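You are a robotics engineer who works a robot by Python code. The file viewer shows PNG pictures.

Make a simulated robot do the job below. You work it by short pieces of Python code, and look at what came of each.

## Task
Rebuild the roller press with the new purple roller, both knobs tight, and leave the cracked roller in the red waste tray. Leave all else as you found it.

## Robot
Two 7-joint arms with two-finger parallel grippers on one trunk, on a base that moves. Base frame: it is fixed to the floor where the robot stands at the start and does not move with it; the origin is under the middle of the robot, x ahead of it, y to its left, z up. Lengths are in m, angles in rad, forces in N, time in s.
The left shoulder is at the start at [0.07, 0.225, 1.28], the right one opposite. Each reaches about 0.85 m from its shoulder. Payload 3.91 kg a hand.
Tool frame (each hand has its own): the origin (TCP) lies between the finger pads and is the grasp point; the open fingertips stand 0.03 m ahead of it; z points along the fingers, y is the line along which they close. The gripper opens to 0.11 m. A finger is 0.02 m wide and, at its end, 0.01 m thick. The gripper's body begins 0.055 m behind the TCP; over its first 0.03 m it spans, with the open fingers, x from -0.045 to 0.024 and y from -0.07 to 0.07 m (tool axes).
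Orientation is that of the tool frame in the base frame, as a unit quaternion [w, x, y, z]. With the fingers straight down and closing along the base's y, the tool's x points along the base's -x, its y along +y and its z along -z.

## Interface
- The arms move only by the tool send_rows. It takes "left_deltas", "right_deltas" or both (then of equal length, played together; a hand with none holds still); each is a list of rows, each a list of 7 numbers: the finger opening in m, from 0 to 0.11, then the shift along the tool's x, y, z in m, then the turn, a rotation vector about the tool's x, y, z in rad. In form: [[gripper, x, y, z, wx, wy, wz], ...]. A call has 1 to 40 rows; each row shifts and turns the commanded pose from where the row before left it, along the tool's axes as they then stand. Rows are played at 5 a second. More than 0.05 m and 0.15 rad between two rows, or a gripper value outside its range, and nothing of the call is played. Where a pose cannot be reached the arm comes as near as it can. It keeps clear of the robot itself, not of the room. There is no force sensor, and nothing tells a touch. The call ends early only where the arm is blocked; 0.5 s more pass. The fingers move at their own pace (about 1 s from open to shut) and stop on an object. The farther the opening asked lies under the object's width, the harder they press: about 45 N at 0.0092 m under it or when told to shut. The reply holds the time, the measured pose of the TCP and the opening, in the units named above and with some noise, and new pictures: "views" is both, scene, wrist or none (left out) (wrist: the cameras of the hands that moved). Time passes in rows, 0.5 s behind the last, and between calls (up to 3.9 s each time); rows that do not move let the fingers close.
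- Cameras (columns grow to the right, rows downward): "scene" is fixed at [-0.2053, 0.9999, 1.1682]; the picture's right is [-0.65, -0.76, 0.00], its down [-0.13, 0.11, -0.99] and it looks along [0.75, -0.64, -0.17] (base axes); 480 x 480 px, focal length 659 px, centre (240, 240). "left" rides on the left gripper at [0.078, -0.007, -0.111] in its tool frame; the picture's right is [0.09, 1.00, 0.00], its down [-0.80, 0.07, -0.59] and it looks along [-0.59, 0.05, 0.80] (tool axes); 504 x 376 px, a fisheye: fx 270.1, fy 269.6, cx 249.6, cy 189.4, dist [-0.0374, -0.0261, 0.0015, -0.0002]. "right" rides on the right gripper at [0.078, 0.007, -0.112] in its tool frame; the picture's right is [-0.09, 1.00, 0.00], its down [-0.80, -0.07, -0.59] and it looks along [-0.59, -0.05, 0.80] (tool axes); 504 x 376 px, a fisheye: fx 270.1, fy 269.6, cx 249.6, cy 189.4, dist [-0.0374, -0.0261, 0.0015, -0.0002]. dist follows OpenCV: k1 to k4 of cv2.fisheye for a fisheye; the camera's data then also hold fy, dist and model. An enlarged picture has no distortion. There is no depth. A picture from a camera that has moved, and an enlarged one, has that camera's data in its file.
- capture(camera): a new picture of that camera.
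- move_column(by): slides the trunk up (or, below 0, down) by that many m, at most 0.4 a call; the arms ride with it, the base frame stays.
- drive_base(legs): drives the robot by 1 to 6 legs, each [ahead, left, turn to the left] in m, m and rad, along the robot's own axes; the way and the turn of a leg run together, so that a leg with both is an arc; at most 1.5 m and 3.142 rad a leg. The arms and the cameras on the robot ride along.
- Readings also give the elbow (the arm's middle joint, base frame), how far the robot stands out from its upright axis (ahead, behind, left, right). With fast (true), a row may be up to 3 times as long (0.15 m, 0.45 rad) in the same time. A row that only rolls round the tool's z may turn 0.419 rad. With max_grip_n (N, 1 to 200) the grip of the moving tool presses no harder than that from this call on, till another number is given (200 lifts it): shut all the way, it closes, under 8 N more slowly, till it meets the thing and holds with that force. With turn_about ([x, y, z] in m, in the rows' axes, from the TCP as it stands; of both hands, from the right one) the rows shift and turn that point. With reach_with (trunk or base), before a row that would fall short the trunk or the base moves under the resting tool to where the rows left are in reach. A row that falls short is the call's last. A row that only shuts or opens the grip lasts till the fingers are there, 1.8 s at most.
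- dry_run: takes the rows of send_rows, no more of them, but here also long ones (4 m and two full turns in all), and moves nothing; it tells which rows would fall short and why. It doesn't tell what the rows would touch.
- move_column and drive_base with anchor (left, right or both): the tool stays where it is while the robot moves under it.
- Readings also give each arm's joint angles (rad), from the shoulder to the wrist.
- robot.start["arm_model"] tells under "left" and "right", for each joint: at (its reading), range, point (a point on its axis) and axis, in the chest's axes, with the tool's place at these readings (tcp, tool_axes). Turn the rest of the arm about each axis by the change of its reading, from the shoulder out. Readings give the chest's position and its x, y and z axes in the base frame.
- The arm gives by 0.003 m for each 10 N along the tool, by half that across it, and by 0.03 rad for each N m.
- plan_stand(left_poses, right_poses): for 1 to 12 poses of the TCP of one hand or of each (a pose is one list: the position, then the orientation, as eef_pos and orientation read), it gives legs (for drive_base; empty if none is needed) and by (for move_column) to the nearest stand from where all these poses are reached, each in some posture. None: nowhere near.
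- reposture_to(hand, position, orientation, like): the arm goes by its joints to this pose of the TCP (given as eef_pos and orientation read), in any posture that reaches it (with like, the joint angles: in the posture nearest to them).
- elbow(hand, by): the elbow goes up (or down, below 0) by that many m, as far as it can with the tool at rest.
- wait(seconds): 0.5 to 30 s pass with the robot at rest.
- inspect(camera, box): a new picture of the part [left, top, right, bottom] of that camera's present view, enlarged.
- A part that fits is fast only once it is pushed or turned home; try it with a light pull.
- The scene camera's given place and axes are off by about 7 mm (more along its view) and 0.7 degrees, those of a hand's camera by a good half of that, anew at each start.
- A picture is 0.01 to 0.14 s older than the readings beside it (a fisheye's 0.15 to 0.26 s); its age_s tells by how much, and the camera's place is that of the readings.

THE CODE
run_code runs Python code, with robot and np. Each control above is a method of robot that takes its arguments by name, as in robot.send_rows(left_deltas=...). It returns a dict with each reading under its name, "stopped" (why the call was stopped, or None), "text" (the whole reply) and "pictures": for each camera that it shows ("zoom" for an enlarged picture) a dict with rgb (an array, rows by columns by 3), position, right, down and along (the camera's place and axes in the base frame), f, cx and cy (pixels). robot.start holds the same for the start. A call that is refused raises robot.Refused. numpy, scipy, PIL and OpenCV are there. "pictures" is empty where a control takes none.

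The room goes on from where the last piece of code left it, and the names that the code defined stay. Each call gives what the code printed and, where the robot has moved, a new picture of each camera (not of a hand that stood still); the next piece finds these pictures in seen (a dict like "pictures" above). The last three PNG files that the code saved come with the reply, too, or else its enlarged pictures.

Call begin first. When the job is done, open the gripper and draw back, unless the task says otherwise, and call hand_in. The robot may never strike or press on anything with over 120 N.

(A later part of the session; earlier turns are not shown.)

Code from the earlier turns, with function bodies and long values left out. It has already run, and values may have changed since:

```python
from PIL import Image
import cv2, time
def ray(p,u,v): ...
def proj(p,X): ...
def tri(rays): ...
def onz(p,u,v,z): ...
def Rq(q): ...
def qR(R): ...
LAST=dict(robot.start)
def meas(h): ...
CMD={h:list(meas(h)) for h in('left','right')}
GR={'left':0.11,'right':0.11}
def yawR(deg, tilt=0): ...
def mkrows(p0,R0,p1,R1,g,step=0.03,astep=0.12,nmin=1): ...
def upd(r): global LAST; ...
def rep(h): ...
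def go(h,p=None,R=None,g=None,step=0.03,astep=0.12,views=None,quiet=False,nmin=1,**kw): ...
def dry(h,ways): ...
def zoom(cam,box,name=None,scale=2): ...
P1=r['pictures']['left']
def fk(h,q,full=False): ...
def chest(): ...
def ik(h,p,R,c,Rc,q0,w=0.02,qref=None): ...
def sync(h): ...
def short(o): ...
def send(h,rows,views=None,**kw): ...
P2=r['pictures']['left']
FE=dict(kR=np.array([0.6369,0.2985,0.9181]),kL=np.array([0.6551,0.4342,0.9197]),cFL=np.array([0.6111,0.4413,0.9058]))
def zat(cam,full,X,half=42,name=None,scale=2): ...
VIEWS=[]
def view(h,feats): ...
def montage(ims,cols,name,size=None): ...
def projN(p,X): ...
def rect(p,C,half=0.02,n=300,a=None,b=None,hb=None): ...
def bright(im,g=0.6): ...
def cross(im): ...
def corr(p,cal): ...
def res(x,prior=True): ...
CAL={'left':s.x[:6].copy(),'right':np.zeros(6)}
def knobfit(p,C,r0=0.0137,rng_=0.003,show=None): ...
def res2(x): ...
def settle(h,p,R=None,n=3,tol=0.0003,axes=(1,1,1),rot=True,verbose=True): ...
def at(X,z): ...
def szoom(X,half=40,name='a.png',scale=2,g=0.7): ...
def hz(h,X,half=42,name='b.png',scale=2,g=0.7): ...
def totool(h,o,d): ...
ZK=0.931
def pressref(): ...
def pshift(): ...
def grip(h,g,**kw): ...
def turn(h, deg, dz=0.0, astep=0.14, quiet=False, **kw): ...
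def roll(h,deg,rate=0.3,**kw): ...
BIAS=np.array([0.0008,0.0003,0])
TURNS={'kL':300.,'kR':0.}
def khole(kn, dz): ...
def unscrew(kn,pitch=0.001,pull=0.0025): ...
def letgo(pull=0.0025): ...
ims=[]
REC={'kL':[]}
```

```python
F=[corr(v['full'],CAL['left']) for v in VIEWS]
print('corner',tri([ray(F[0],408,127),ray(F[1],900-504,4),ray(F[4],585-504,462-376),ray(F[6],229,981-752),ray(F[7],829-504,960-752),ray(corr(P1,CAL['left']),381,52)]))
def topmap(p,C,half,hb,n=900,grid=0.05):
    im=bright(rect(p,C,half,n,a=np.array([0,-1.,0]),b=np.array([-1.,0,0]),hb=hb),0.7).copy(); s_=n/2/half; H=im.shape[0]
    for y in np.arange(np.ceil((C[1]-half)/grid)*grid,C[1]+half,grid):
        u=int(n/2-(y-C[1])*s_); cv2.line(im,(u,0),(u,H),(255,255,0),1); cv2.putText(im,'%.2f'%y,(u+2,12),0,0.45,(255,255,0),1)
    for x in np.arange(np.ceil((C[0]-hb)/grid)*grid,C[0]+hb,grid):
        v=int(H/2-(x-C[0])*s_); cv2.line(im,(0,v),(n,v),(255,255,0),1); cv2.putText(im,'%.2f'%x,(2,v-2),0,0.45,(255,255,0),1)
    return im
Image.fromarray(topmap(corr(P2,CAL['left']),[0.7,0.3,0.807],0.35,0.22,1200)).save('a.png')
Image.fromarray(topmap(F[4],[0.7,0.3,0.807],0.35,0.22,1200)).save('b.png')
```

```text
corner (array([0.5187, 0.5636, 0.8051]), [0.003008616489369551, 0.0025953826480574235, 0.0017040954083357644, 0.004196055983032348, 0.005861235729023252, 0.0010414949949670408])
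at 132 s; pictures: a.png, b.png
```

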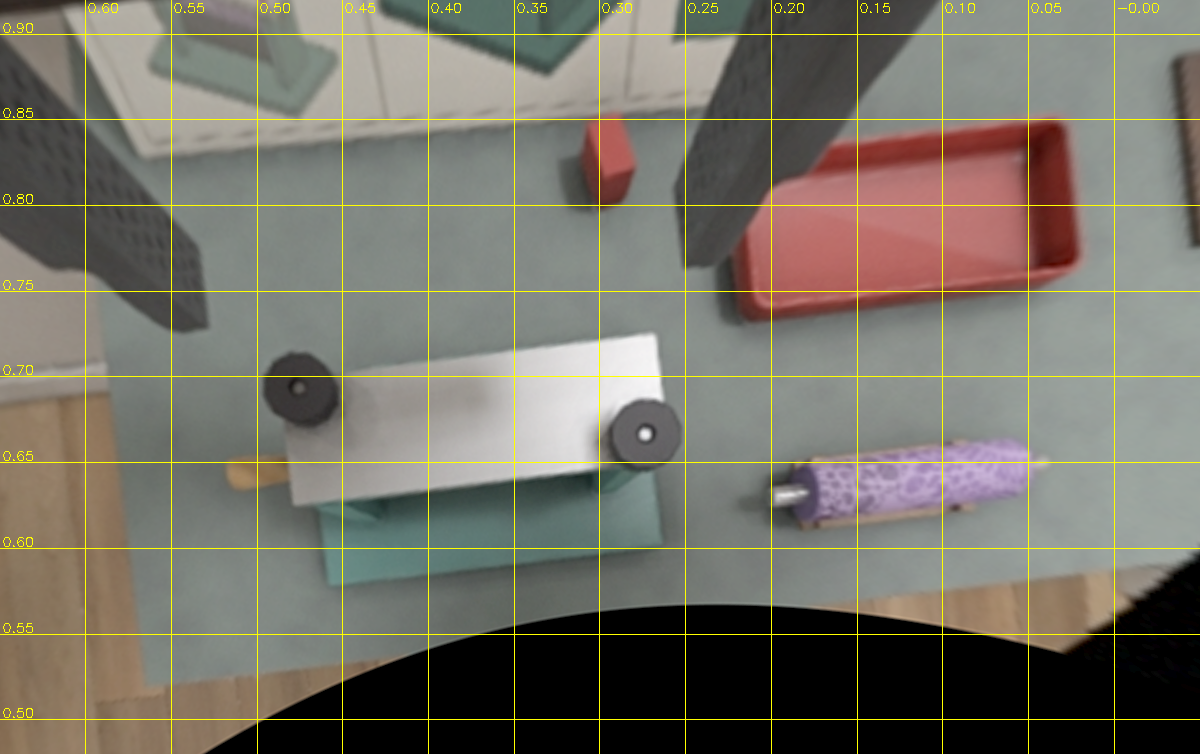

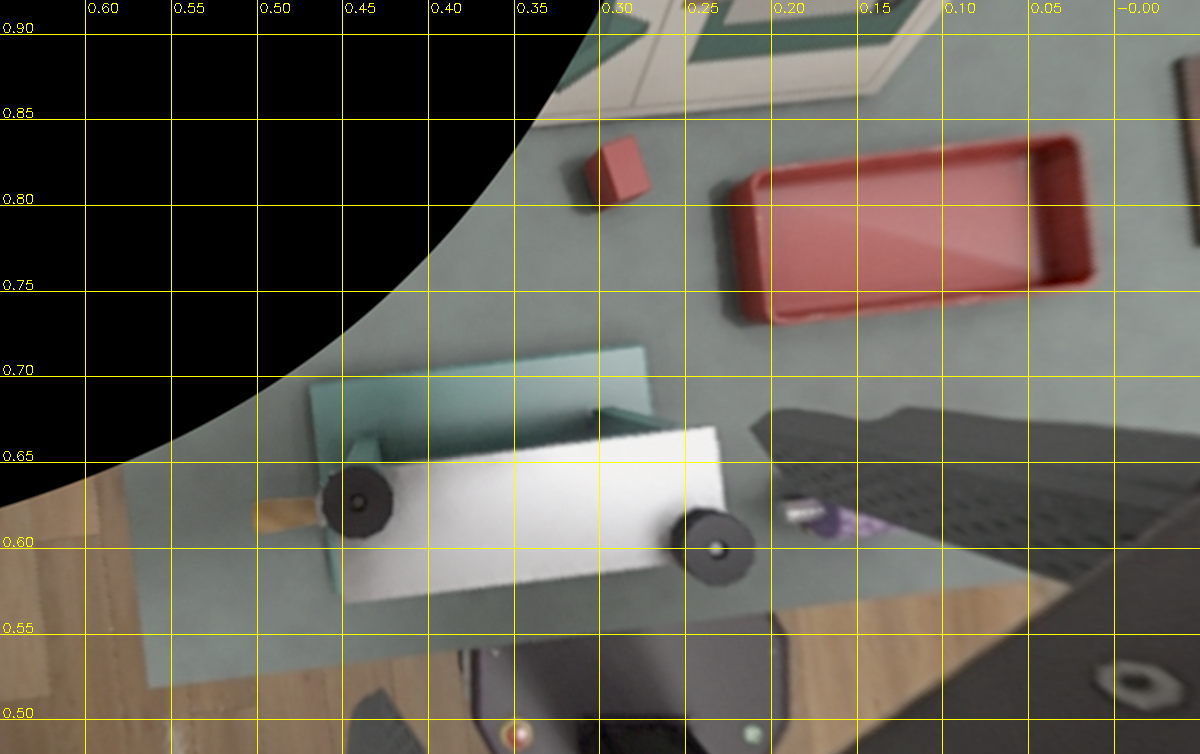

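```python
ZT=0.806
PARK={'kL':np.array([0.705,0.535,0]),'kR':np.array([0.595,0.522,0])}
RP=yawR(-82.6)
dry('left',[(at(FE['kL'],0.975),RP),(at(PARK['kL'],0.975),RP),(at(PARK['kL'],0.828),RP)])
go('left',at(FE['kL'],0.975),quiet=True)
go('left',at(PARK['kL'],0.975),RP)
go('left',at(PARK['kL'],0.845),RP,step=0.02)
zs=szoom(at(PARK['kL'],0.815)); z=hz('left',at(PARK['kL'],0.83),100)
```

```text
every row is in reach
left t 136.7 pos [0.7034 0.5347 0.9747] err mm [-1.6 -0.3 -0.3] rot err [-0.004 -0.002  0.002] g 0.0268 q [ 1.436  1.051 -1.731  1.084 -1.29   0.07   0.178]
left t 138.9 pos [0.7037 0.5352 0.8448] err mm [-1.3  0.2 -0.2] rot err [0.    0.    0.005] g 0.0268 q [ 1.159  0.831 -1.758  0.742 -1.021  0.154  0.117]
at 139 s; pictures: scene, left, a.png, b.png
```

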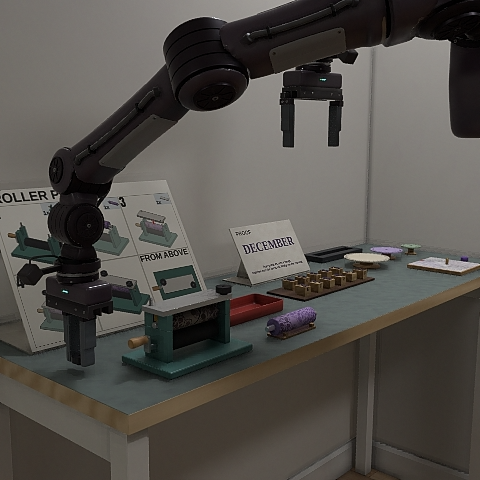

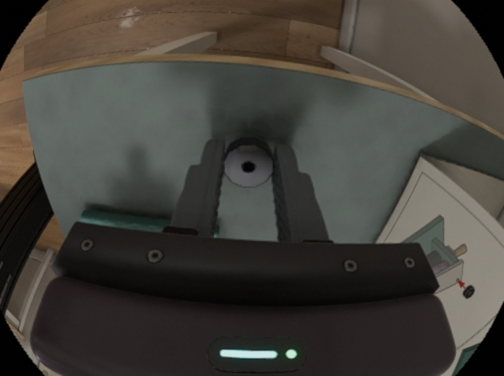

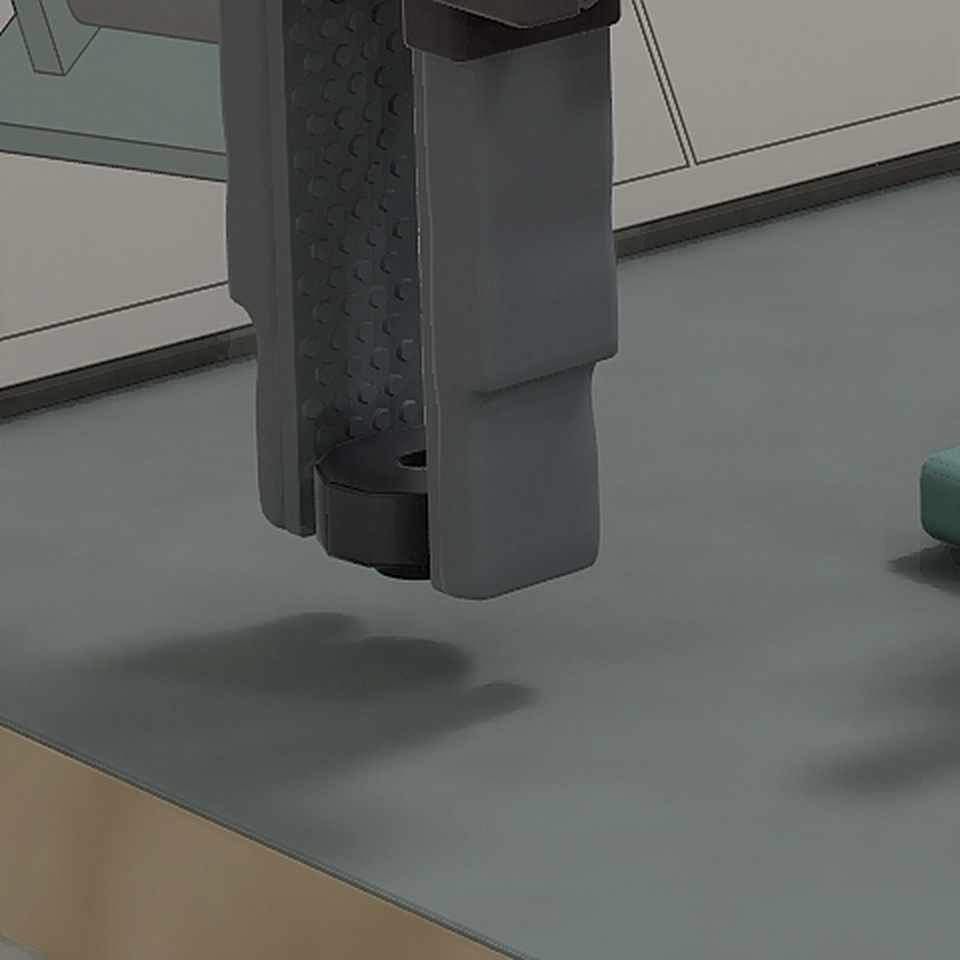

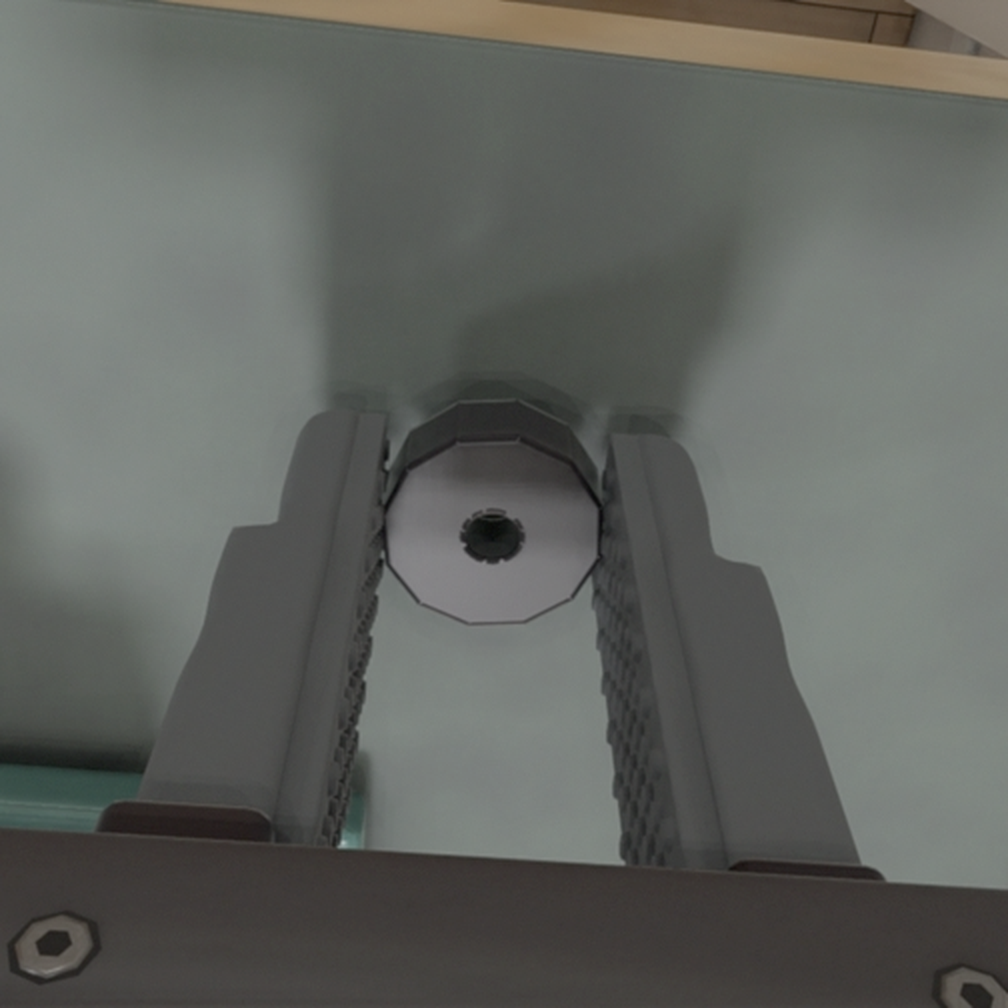

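```python
def touch(h,zmin,step=0.0015,lag=0.0018,verbose=True):
    log=[]
    while CMD[h][0][2]-step>zmin-1e-6:
        go(h,CMD[h][0]-[0,0,step],quiet=True); z_=meas(h)[0][2]; log.append((round(float(CMD[h][0][2]),4),round(float(z_),4)))
        if z_-CMD[h][0][2]>lag:
            if verbose: print('touch',log)
            return True
    if verbose: print('no touch',log)
    return False
go('left',at(PARK['kL'],0.837),quiet=True)
t_=touch('left',0.824); rep('left')
zs=szoom(at(PARK['kL'],0.815))
```

```text
touch [(0.8355, 0.8354), (0.834, 0.8337), (0.8325, 0.8339), (0.831, 0.8309), (0.8295, 0.8309), (0.828, 0.8309)]
left t 142.2 pos [0.704  0.536  0.8309] err mm [-1.   1.   2.9] rot err [-0.001 -0.002  0.005] g 0.0268 q [ 1.129  0.784 -1.765  0.663 -0.998  0.185  0.099]
at 142 s; pictures: scene, left, a.png
```

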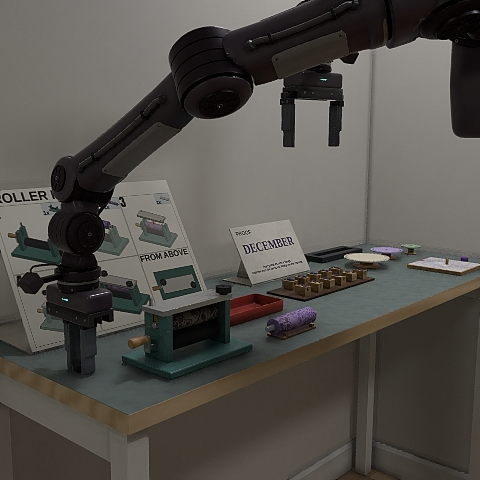

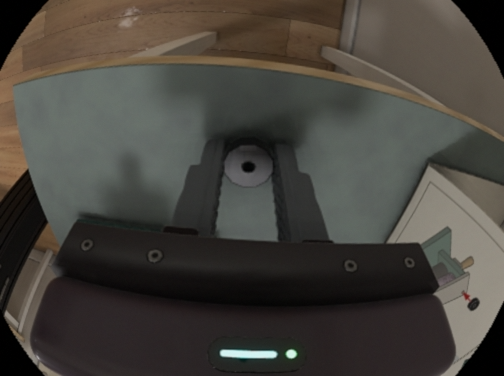

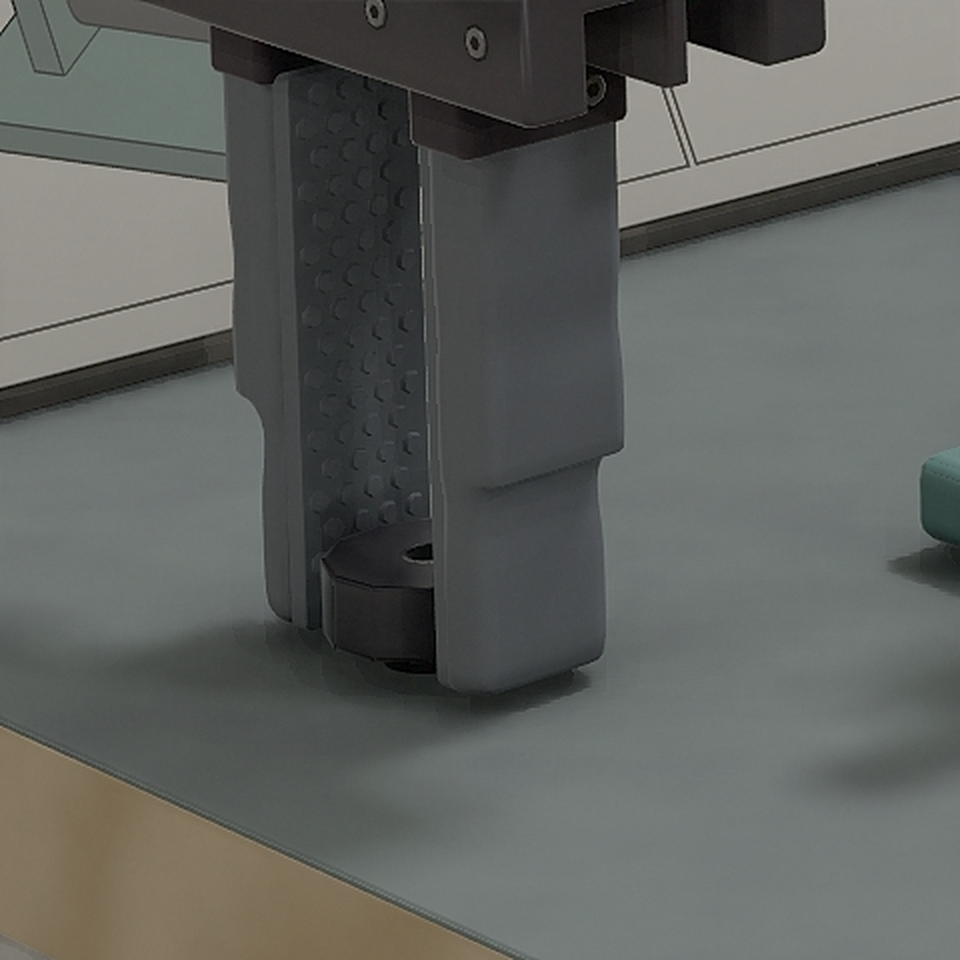

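```python
go('left',at(PARK['kL'],0.8305),quiet=True); PARKED={'kL':meas('left')}
grip('left',0.045)
go('left',at(PARK['kL'],0.86),step=0.01)
z=hz('left',at(PARK['kL'],0.82),50); X,r_,ph,scv=knobfit(z,at(PARK['kL'],0.8196),r0=0.0132); print(X,r_,np.degrees(ph),scv); FE['pL']=X
go('left',at(PARK['kL'],0.975))
go('left',at(FE['kR'],0.975)+BIAS,yawR(-172.6))
roll('left',-100,0.4)
go('left',at(FE['kR'],0.95)+BIAS,yawR(-272.6),step=0.01)
z=hz('left',FE['kR'],60,name='c.png'); X,r_,ph,scv=knobfit(z,FE['kR'],r0=0.0132); print(X,r_,np.degrees(ph),scv)
go('left',at(FE['kR'],ZK)+BIAS,yawR(-272.6),step=0.005)
zs=szoom(FE['kR']+[0,0,-0.005])
```

```text
left t 144.7 pos [0.7031 0.5352 0.8612] err mm [-1.9  0.2  1.2] rot err [-0.001 -0.002  0.005] g 0.0448 q [ 1.185  0.869 -1.74   0.799 -1.056  0.131  0.12 ]
[0.7048 0.5319 0.8196] 0.0137 22.5 0.25
left t 146.3 pos [0.7032 0.5343 0.9746] err mm [-1.8 -0.7 -0.4] rot err [-0.004  0.001  0.005] g 0.0448 q [ 1.447  1.054 -1.737  1.094 -1.295  0.07   0.187]
left t 149.7 pos [0.6391 0.2991 0.9736] err mm [-1.6 -0.7 -1.4] rot err [ 0.002 -0.002  0.001] g 0.0448 q [ 1.456  0.941 -1.803  1.77  -1.264 -0.136 -0.625]
left t 152.1 pos [0.6402 0.2992 0.9492] err mm [-0.5 -0.6 -0.8] rot err [0.    0.003 0.006] g 0.0448 q [ 1.56   0.88  -2.033  1.74  -1.108 -0.086 -2.34 ]
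[0.6405 0.2982 0.9196] 0.013081424060521341 9.185696761272983 0.1612396389245987
left t 153.2 pos [0.6412 0.2992 0.9304] err mm [ 0.5 -0.6 -0.6] rot err [0.    0.003 0.003] g 0.0448 q [ 1.52   0.859 -2.042  1.7   -1.068 -0.098 -2.358]
at 153 s; pictures: scene, left, b.png, c.png, a.png
```

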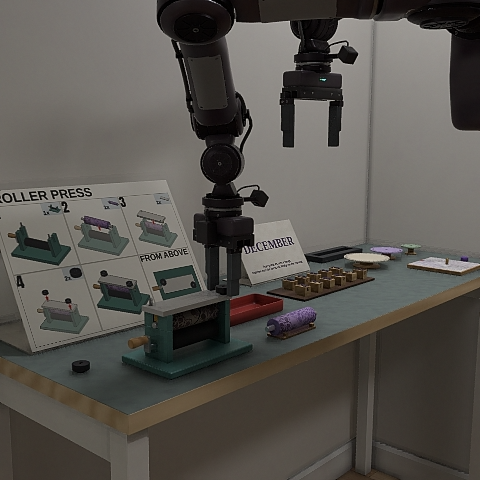

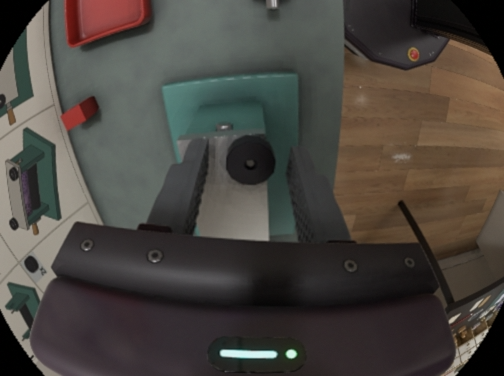

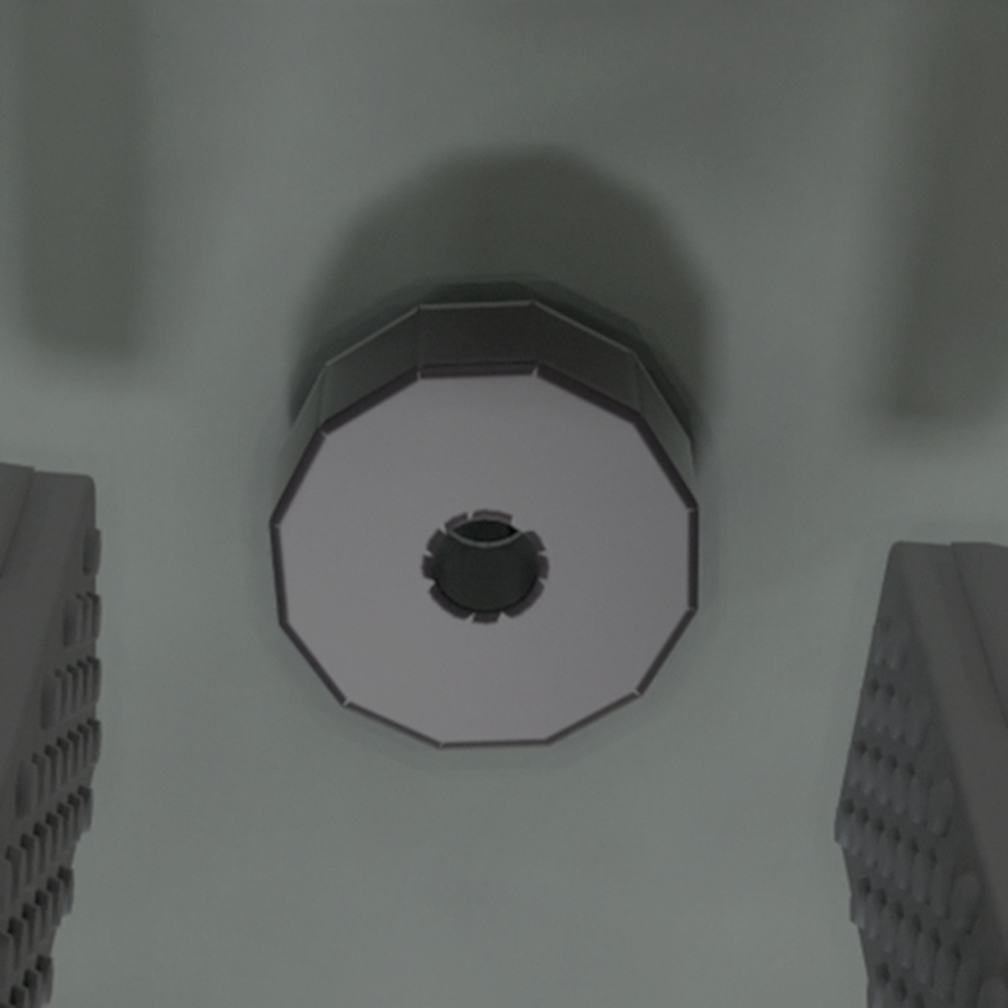

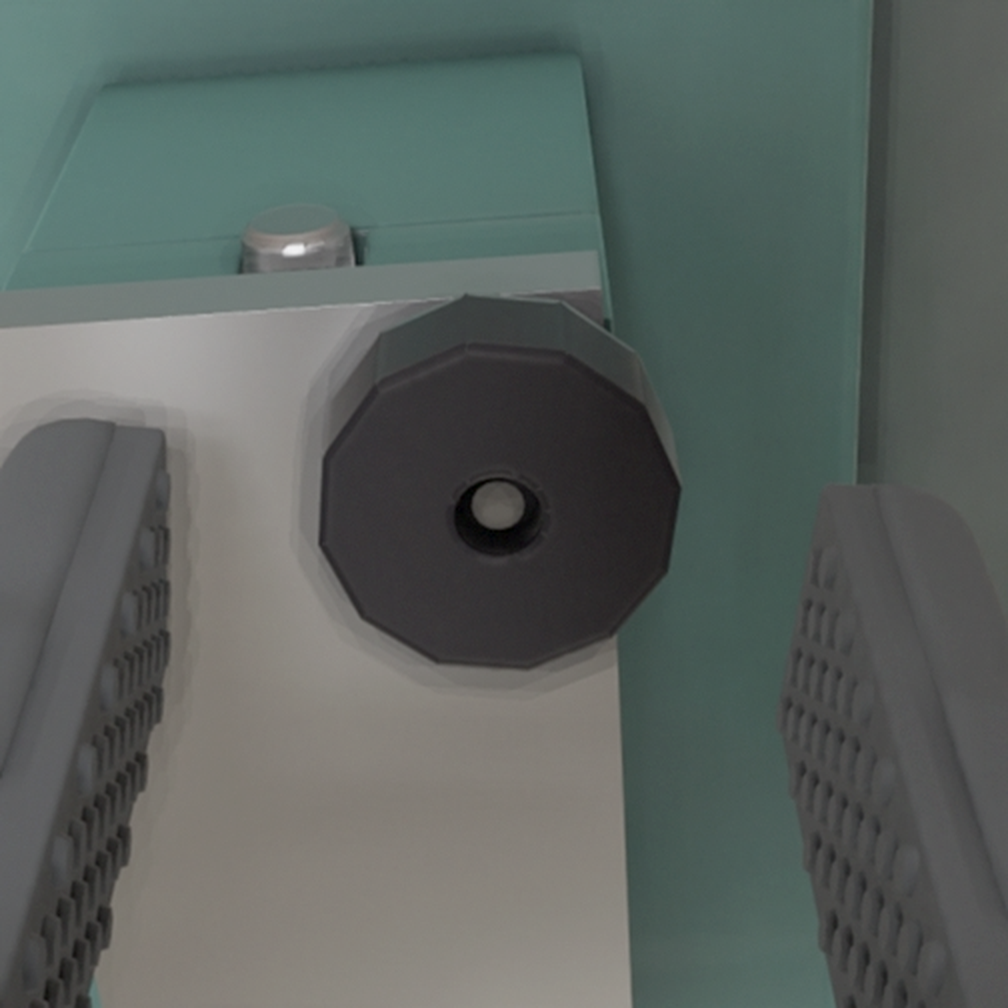

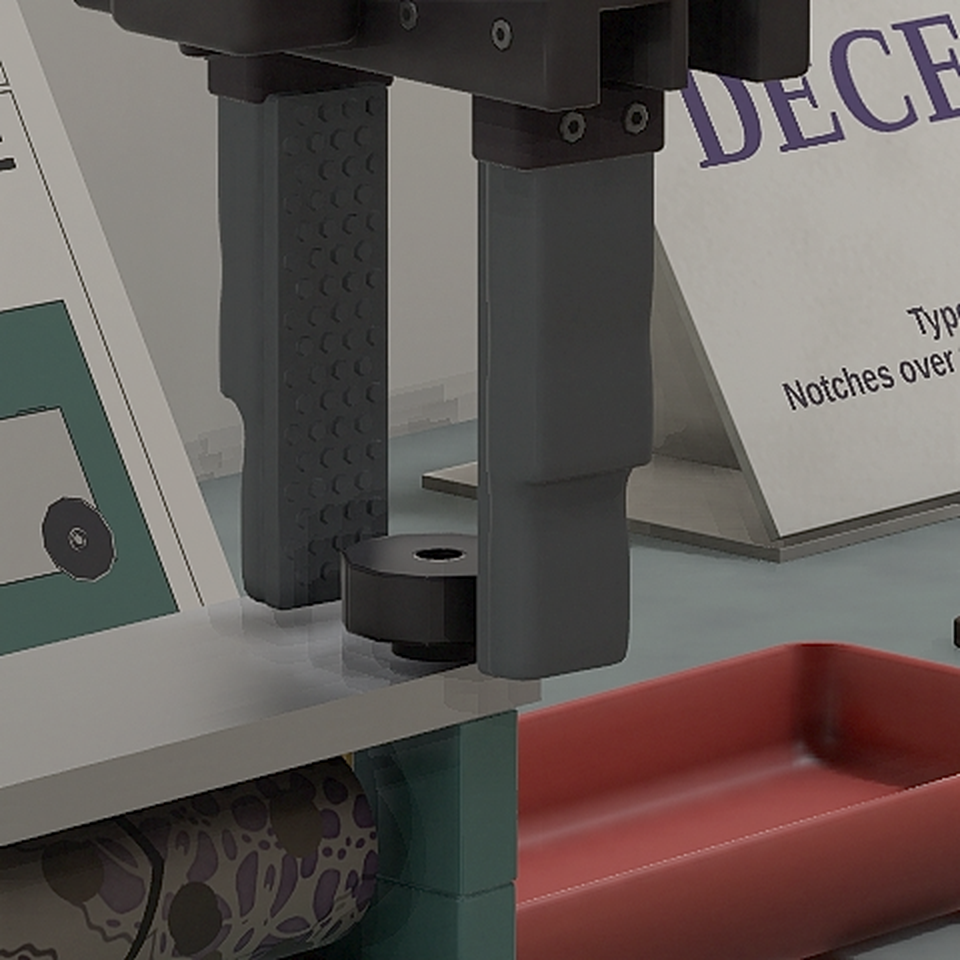

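```python
go('left',at(FE['kR'],ZK+0.0003)+BIAS*0.5,nmin=2,quiet=True)
grip('left',0.0,max_grip_n=35); rep('left')
turn('left',6,astep=0.03); turn('left',14,astep=0.06); pshift()
roll('left',280,0.25); rep('left'); TURNS['kR']=300.; pshift()
grip('left',0.04)
ims=[khole('kR',0)]
for k in range(3):
    d,im=unscrew('kR'); ims.append(im)
    if d>0.0009: print('free?'); break
    letgo(); ims.append(khole('kR',0))
montage(ims,4,'a.png',(400,400)); z=hz('left',FE['kR'],60)
```

```text
left t 155.7 pos [0.6395 0.2993 0.9301] err mm [-0.8 -0.4 -1.2] rot err [0.    0.003 0.006] g 0.0259 q [ 1.52   0.862 -2.042  1.705 -1.07  -0.101 -2.358]
left t 156.7 pos [0.6395 0.2993 0.9301] err mm [-0.8 -0.4 -1.2] rot err [-0.    -0.    -0.001] g 0.0259 q [ 1.51   0.867 -2.025  1.705 -1.077 -0.106 -2.262]
left t 158.0 pos [0.6395 0.2994 0.9302] err mm [-0.8 -0.3 -1.1] rot err [-0.     0.003 -0.003] g 0.0259 q [ 1.48   0.876 -1.983  1.702 -1.098 -0.12  -2.032]
press shift in scene mm [(0.44, 0.35, 0.927), (-0.05, 0.06, 0.995)]
left t 162.3 pos [0.6394 0.299  0.9314] err mm [-0.9 -0.7  0.1] rot err [0.003 0.005 0.004] g 0.0252 q [ 1.077  0.913 -1.424  1.649 -1.34  -0.316  2.731]
press shift in scene mm [(0.44, 0.37, 0.922), (-0.06, 0.06, 0.998)]
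kR deg 600.0 grip [0.6393 0.2987 0.9309] 0.0268 end [0.6395 0.2989 0.9334] pulled rise mm 0.0 lag 1.7 0.0268 J7 2.723 t 172.9
press shift in scene mm [(0.44, 0.37, 0.921), (-0.08, 0.06, 0.998)]
kR deg 900.0 grip [0.6384 0.2994 0.9322] 0.0269 end [0.6399 0.2986 0.9338] pulled rise mm 0.0 lag 2.2 0.0267 J7 2.726 t 184.5
press shift in scene mm [(0.43, 0.37, 0.923), (-0.11, 0.05, 0.998)]
kR deg 1200.0 grip [0.6408 0.299  0.9338] 0.0249 end [0.6386 0.2991 0.9341] pulled rise mm 0.0 lag 2.7 0.0249 J7 2.731 t 196.5
press shift in scene mm [(0.43, 0.38, 0.92), (-0.12, 0.05, 0.998)]
at 198 s; pictures: scene, left, a.png, b.png
```

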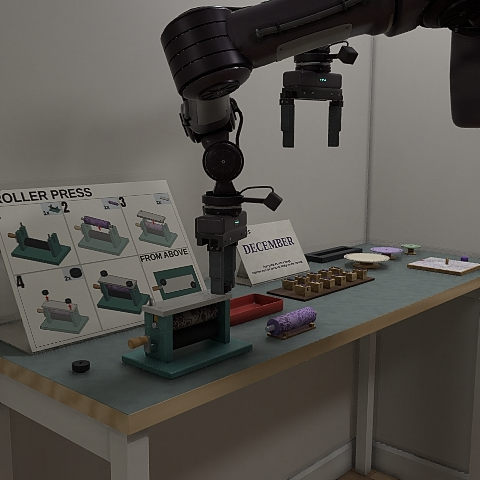

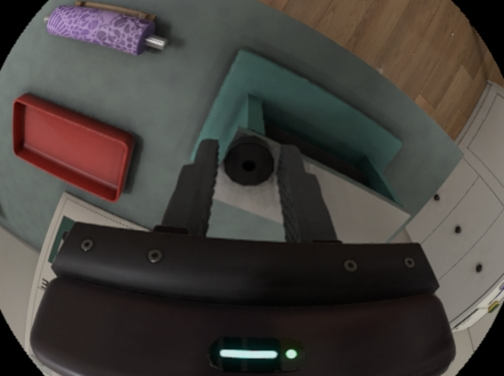

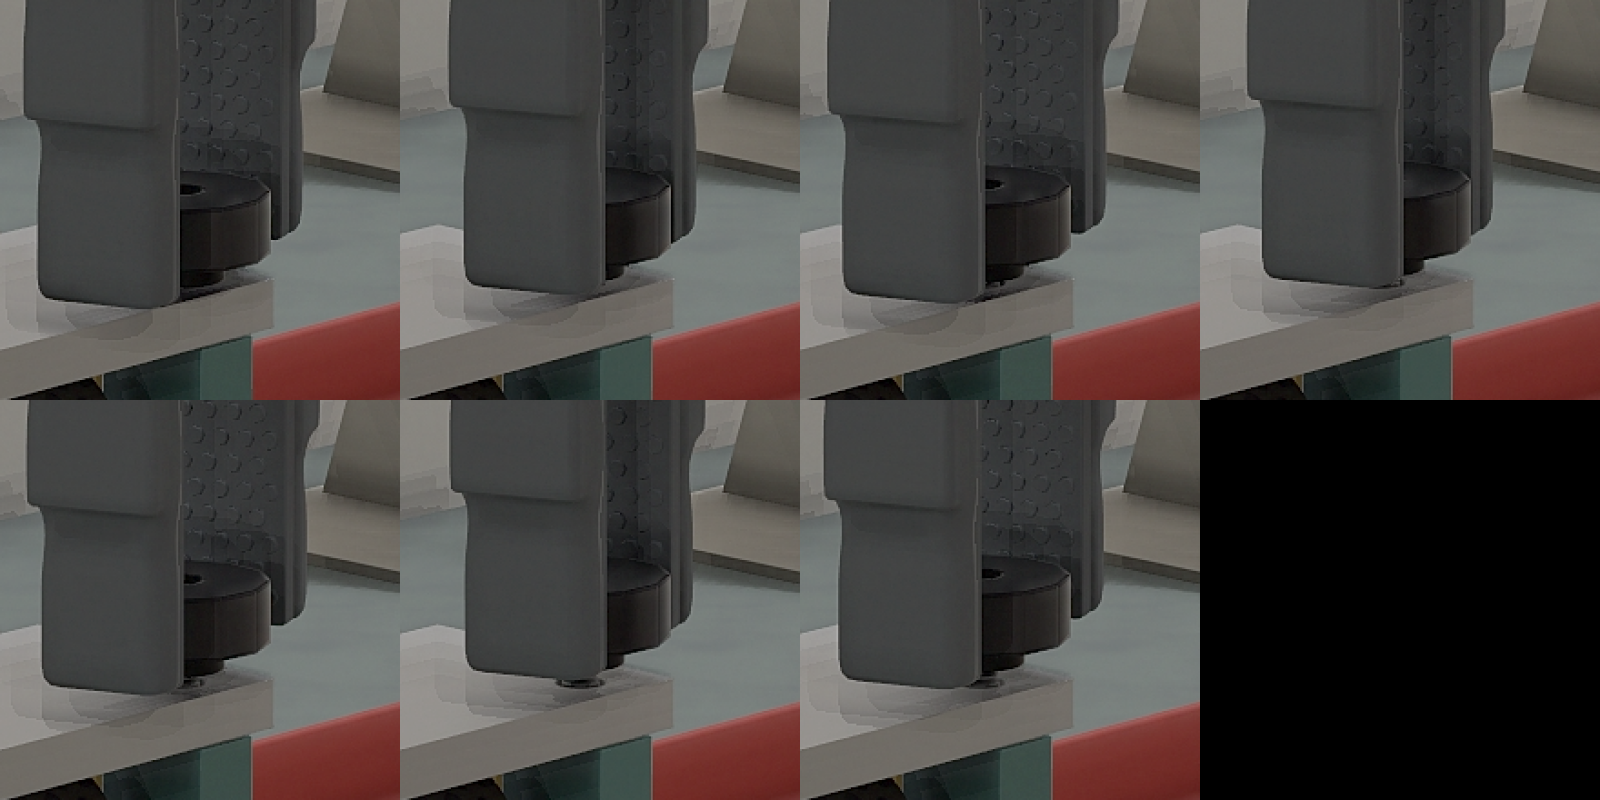

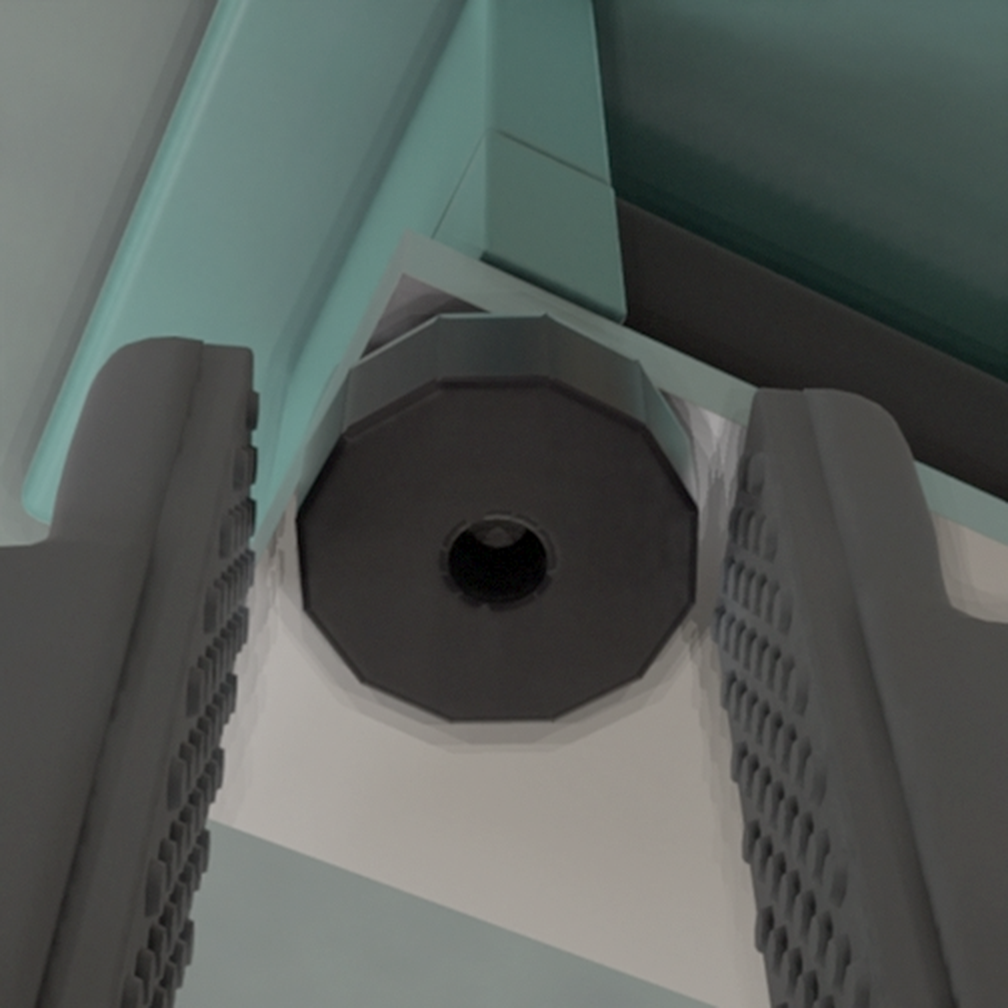

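```python
d,im=unscrew('kR'); ims=[im]
if d>0.0009:
    REC['kR']=[]
    for dz in (0.003,0.003,0.006,0.014):
        go('left',CMD['left'][0]+[0,0,dz],step=0.003,nmin=2)
        zs=szoom(FE['kR']+[0,0,-0.005],name=None); z=hz('left',FE['kR'],50,name=None)
        REC['kR'].append((meas('left'),zs,z)); ims.append(bright(zs['rgb'],0.7)[120:390,90:360])
    pshift()
montage(ims,5,'a.png',(320,320)); z=hz('left',FE['kR'],50)
```

```text
kR deg 1500.0 grip [0.6402 0.2987 0.9338] 0.0268 end [0.6401 0.3    0.9351] pulled rise mm 2.9 lag -0.4 0.0267 J7 2.728 t 208.3
press shift in scene mm [(0.4, 0.37, 0.92), (-0.14, 0.04, 0.998)]
left t 209.0 pos [0.6394 0.2988 0.9417] err mm [-1.3 -1.   1.1] rot err [0.003 0.005 0.006] g 0.0267 q [ 1.047  0.911 -1.368  1.653 -1.374 -0.33   2.731]
left t 209.6 pos [0.6409 0.2992 0.9441] err mm [ 0.2 -0.6  0.5] rot err [-0.     0.002  0.008] g 0.0267 q [ 1.051  0.915 -1.363  1.66  -1.382 -0.328  2.737]
left t 210.6 pos [0.6406 0.2987 0.9504] err mm [-0.1 -1.1  0.8] rot err [0.001 0.004 0.008] g 0.0267 q [ 1.117  0.923 -1.436  1.677 -1.365 -0.293  2.761]
left t 212.0 pos [0.6409 0.3002 0.9641] err mm [0.2 0.4 0.5] rot err [0.001 0.004 0.008] g 0.0267 q [ 1.185  0.935 -1.492  1.707 -1.368 -0.257  2.791]
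press shift in scene mm [(0.4, 0.36, 0.919), (-0.13, 0.02, 1.0)]
at 212 s; pictures: scene, left, a.png, b.png
```

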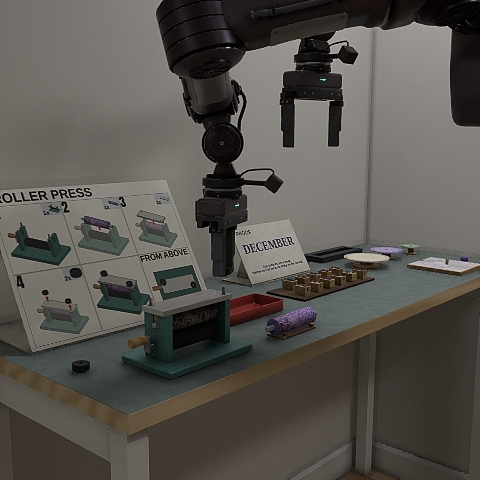

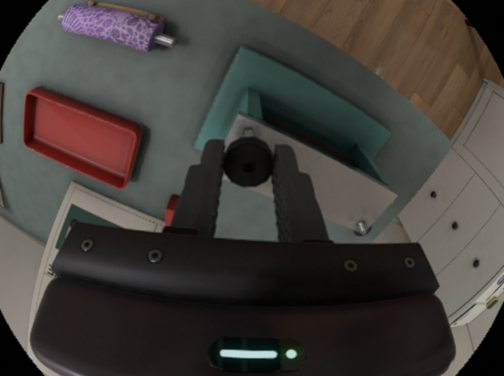

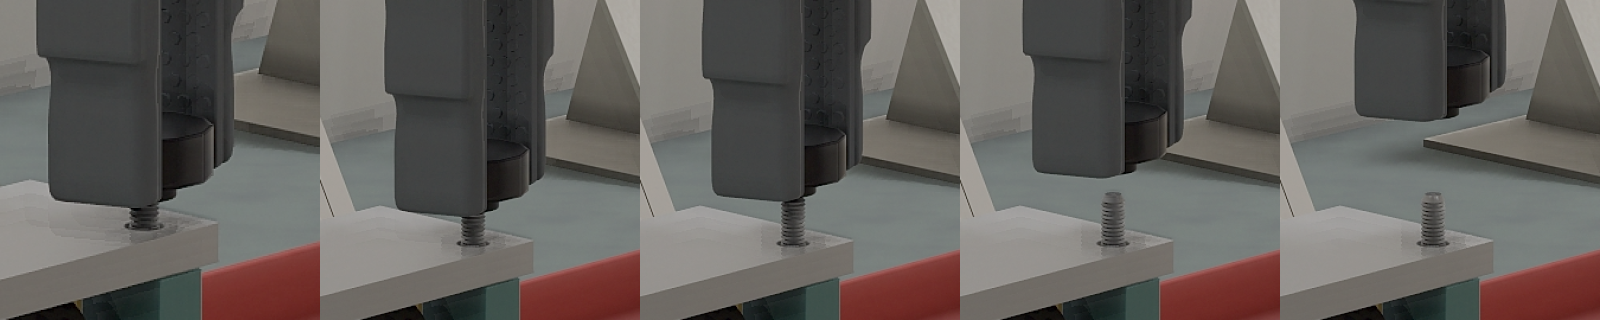

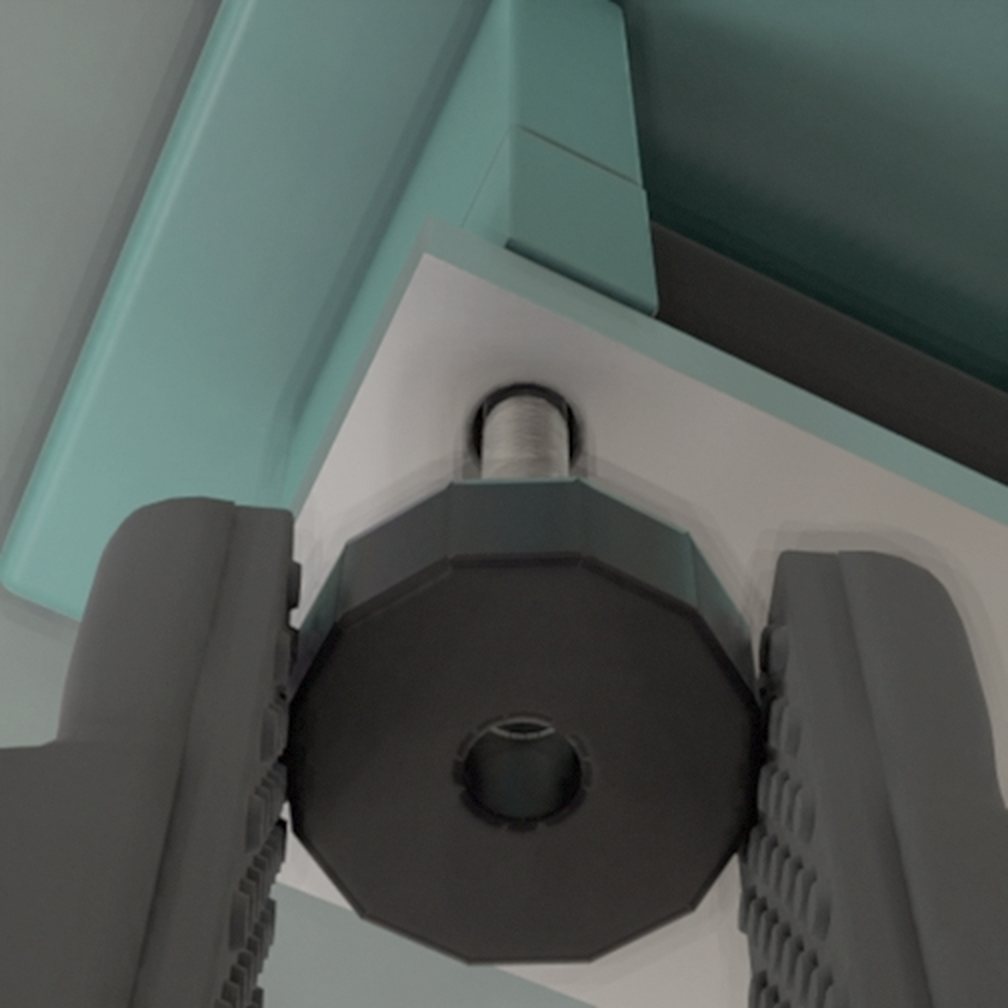

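```python
PARK['kR']=np.array([0.59,0.522,0])
go('left',at(FE['kR'],0.975),quiet=True)
go('left',at(PARK['kR'],0.975),RP)
go('left',at(PARK['kR'],0.89),RP,step=0.02)
zs=szoom(at(PARK['kR'],0.87),80,name='c.png')
go('left',at(PARK['kR'],0.838),RP,step=0.015)
t_=touch('left',0.826); rep('left')
zs=szoom(at(PARK['kR'],0.85),60)
```

```text
left t 216.5 pos [0.5886 0.5214 0.9763] err mm [-1.4 -0.6  1.3] rot err [ 0.    -0.003  0.008] g 0.0267 q [ 1.299  1.435 -1.642  1.637 -1.227 -0.065  0.332]
left t 218.7 pos [0.5885 0.5221 0.8907] err mm [-1.5  0.1  0.7] rot err [-0.001 -0.002  0.008] g 0.0267 q [ 1.148  1.319 -1.705  1.489 -1.016 -0.063  0.298]
left t 219.9 pos [0.588  0.521  0.8393] err mm [-2.  -1.   1.3] rot err [-0.001 -0.002  0.008] g 0.0267 q [ 1.045  1.218 -1.731  1.356 -0.888 -0.044  0.278]
touch [(0.8365, 0.8373), (0.835, 0.8359), (0.8335, 0.8348), (0.832, 0.8332), (0.8305, 0.8332)]
left t 222.2 pos [0.5885 0.5218 0.8332] err mm [-1.5 -0.2  2.7] rot err [ 0.    -0.     0.011] g 0.0267 q [ 1.033  1.208 -1.733  1.339 -0.874 -0.04   0.274]
at 222 s; pictures: scene, left, c.png, a.png
```

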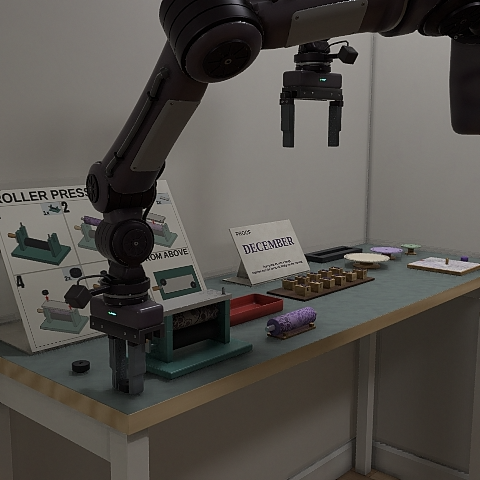

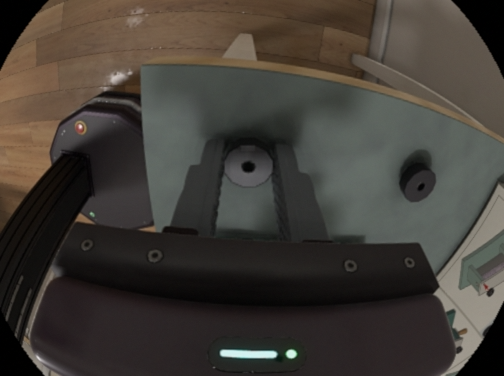

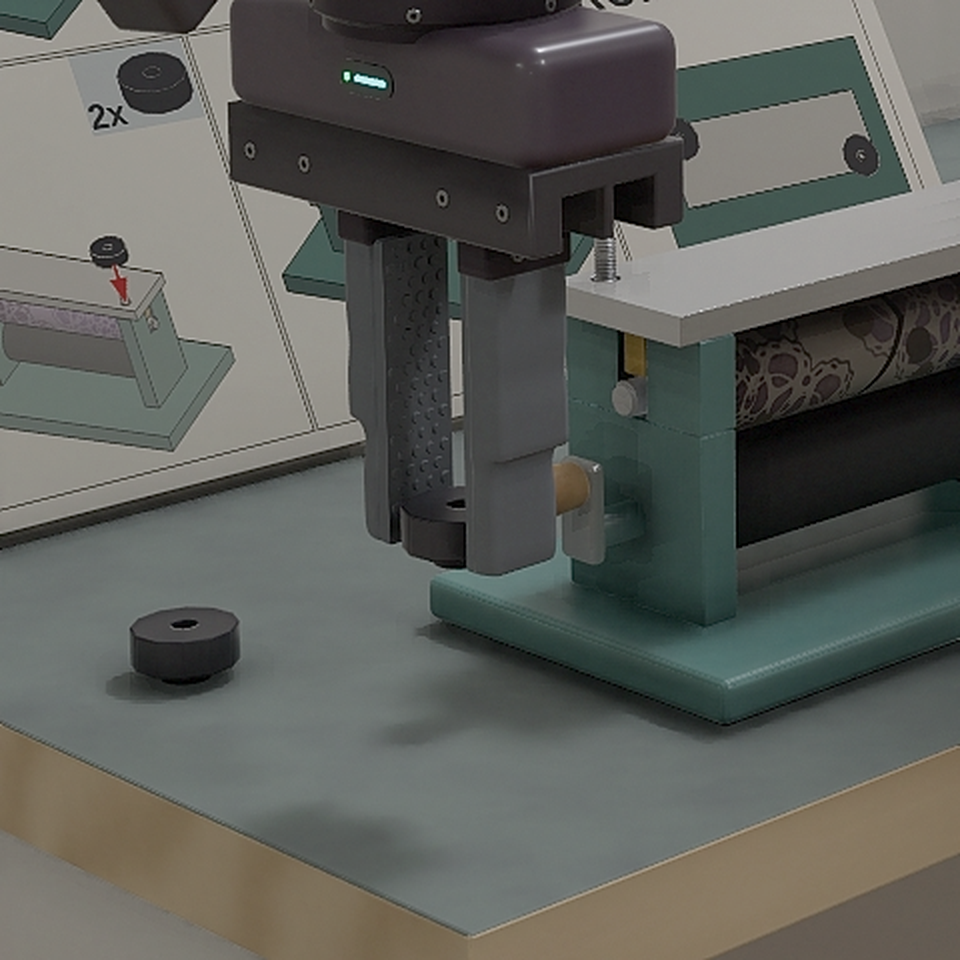

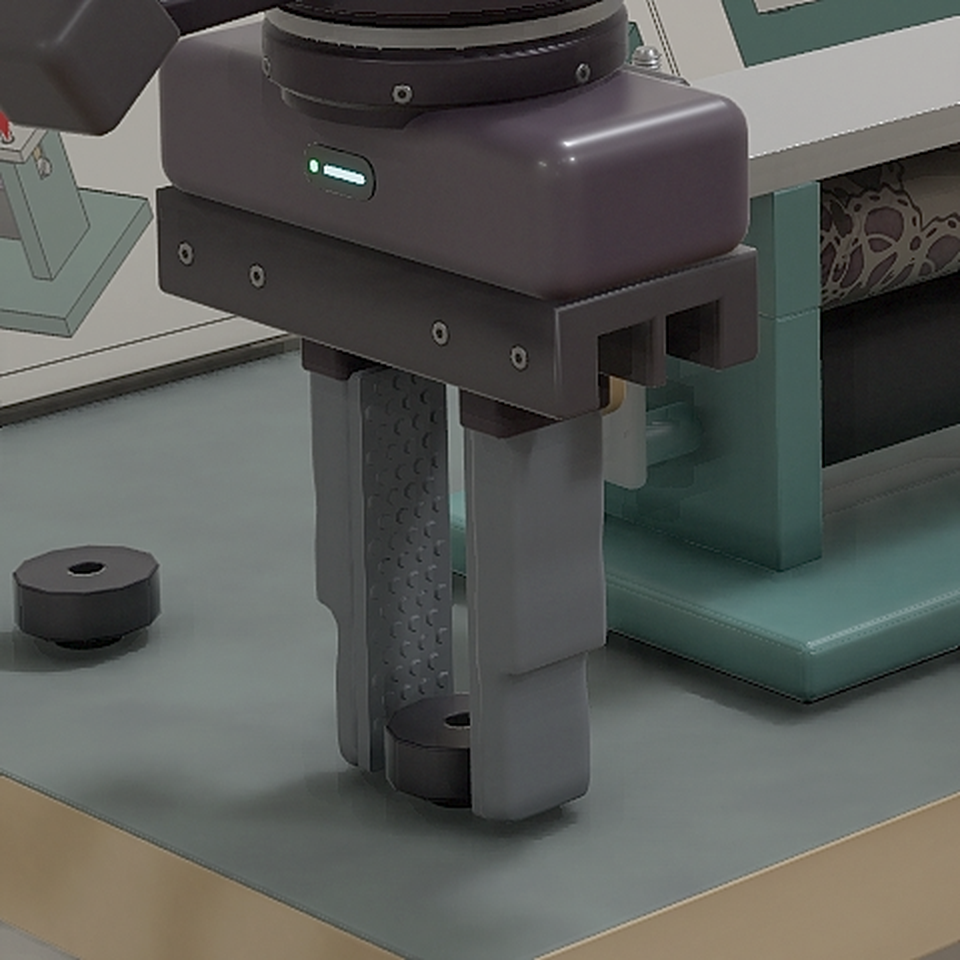

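```python
go('left',CMD['left'][0]-[0,0,0.0012]); zt=meas('left')[0][2]
if zt-CMD['left'][0][2]<0.0025: touch('left',0.826,lag=0.0025); zt=meas('left')[0][2]
go('left',at(PARK['kR'],zt-0.0006)); PARKED['kR']=meas('left')
grip('left',0.045); upd(robot.wait(seconds=0.5))
zs=szoom(at(PARK['kR'],0.82),40)
go('left',at(PARK['kR'],0.86),step=0.01)
z=hz('left',at(PARK['kR'],0.82),50); X,r_,ph,scv=knobfit(z,at(PARK['kR'],0.8196),r0=0.0132); print(X,r_,np.degrees(ph),scv); FE['pR']=X
go('left',at(PARK['kR'],0.99))
```

```text
left t 222.6 pos [0.5885 0.5217 0.8331] err mm [-1.5 -0.3  3.8] rot err [ 0.    -0.     0.011] g 0.0267 q [ 1.031  1.206 -1.733  1.337 -0.874 -0.04   0.274]
left t 223.3 pos [0.5887 0.5209 0.8336] err mm [-1.3 -1.1  1.1] rot err [ 0.    -0.     0.011] g 0.0267 q [ 1.033  1.206 -1.731  1.34  -0.878 -0.042  0.276]
left t 225.6 pos [0.5881 0.5202 0.862 ] err mm [-1.9 -1.8  2. ] rot err [-0.002  0.001  0.011] g 0.0447 q [ 1.073  1.264 -1.703  1.415 -0.944 -0.058  0.284]
[0.5892 0.5205 0.8196] 0.0132 22.5 0.25
left t 227.0 pos [0.5887 0.5216 0.991 ] err mm [-1.3 -0.4  1. ] rot err [-0.001 -0.002  0.011] g 0.0447 q [ 1.264  1.452 -1.531  1.655 -1.304 -0.059  0.333]
at 227 s; pictures: scene, left, a.png, b.png
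```

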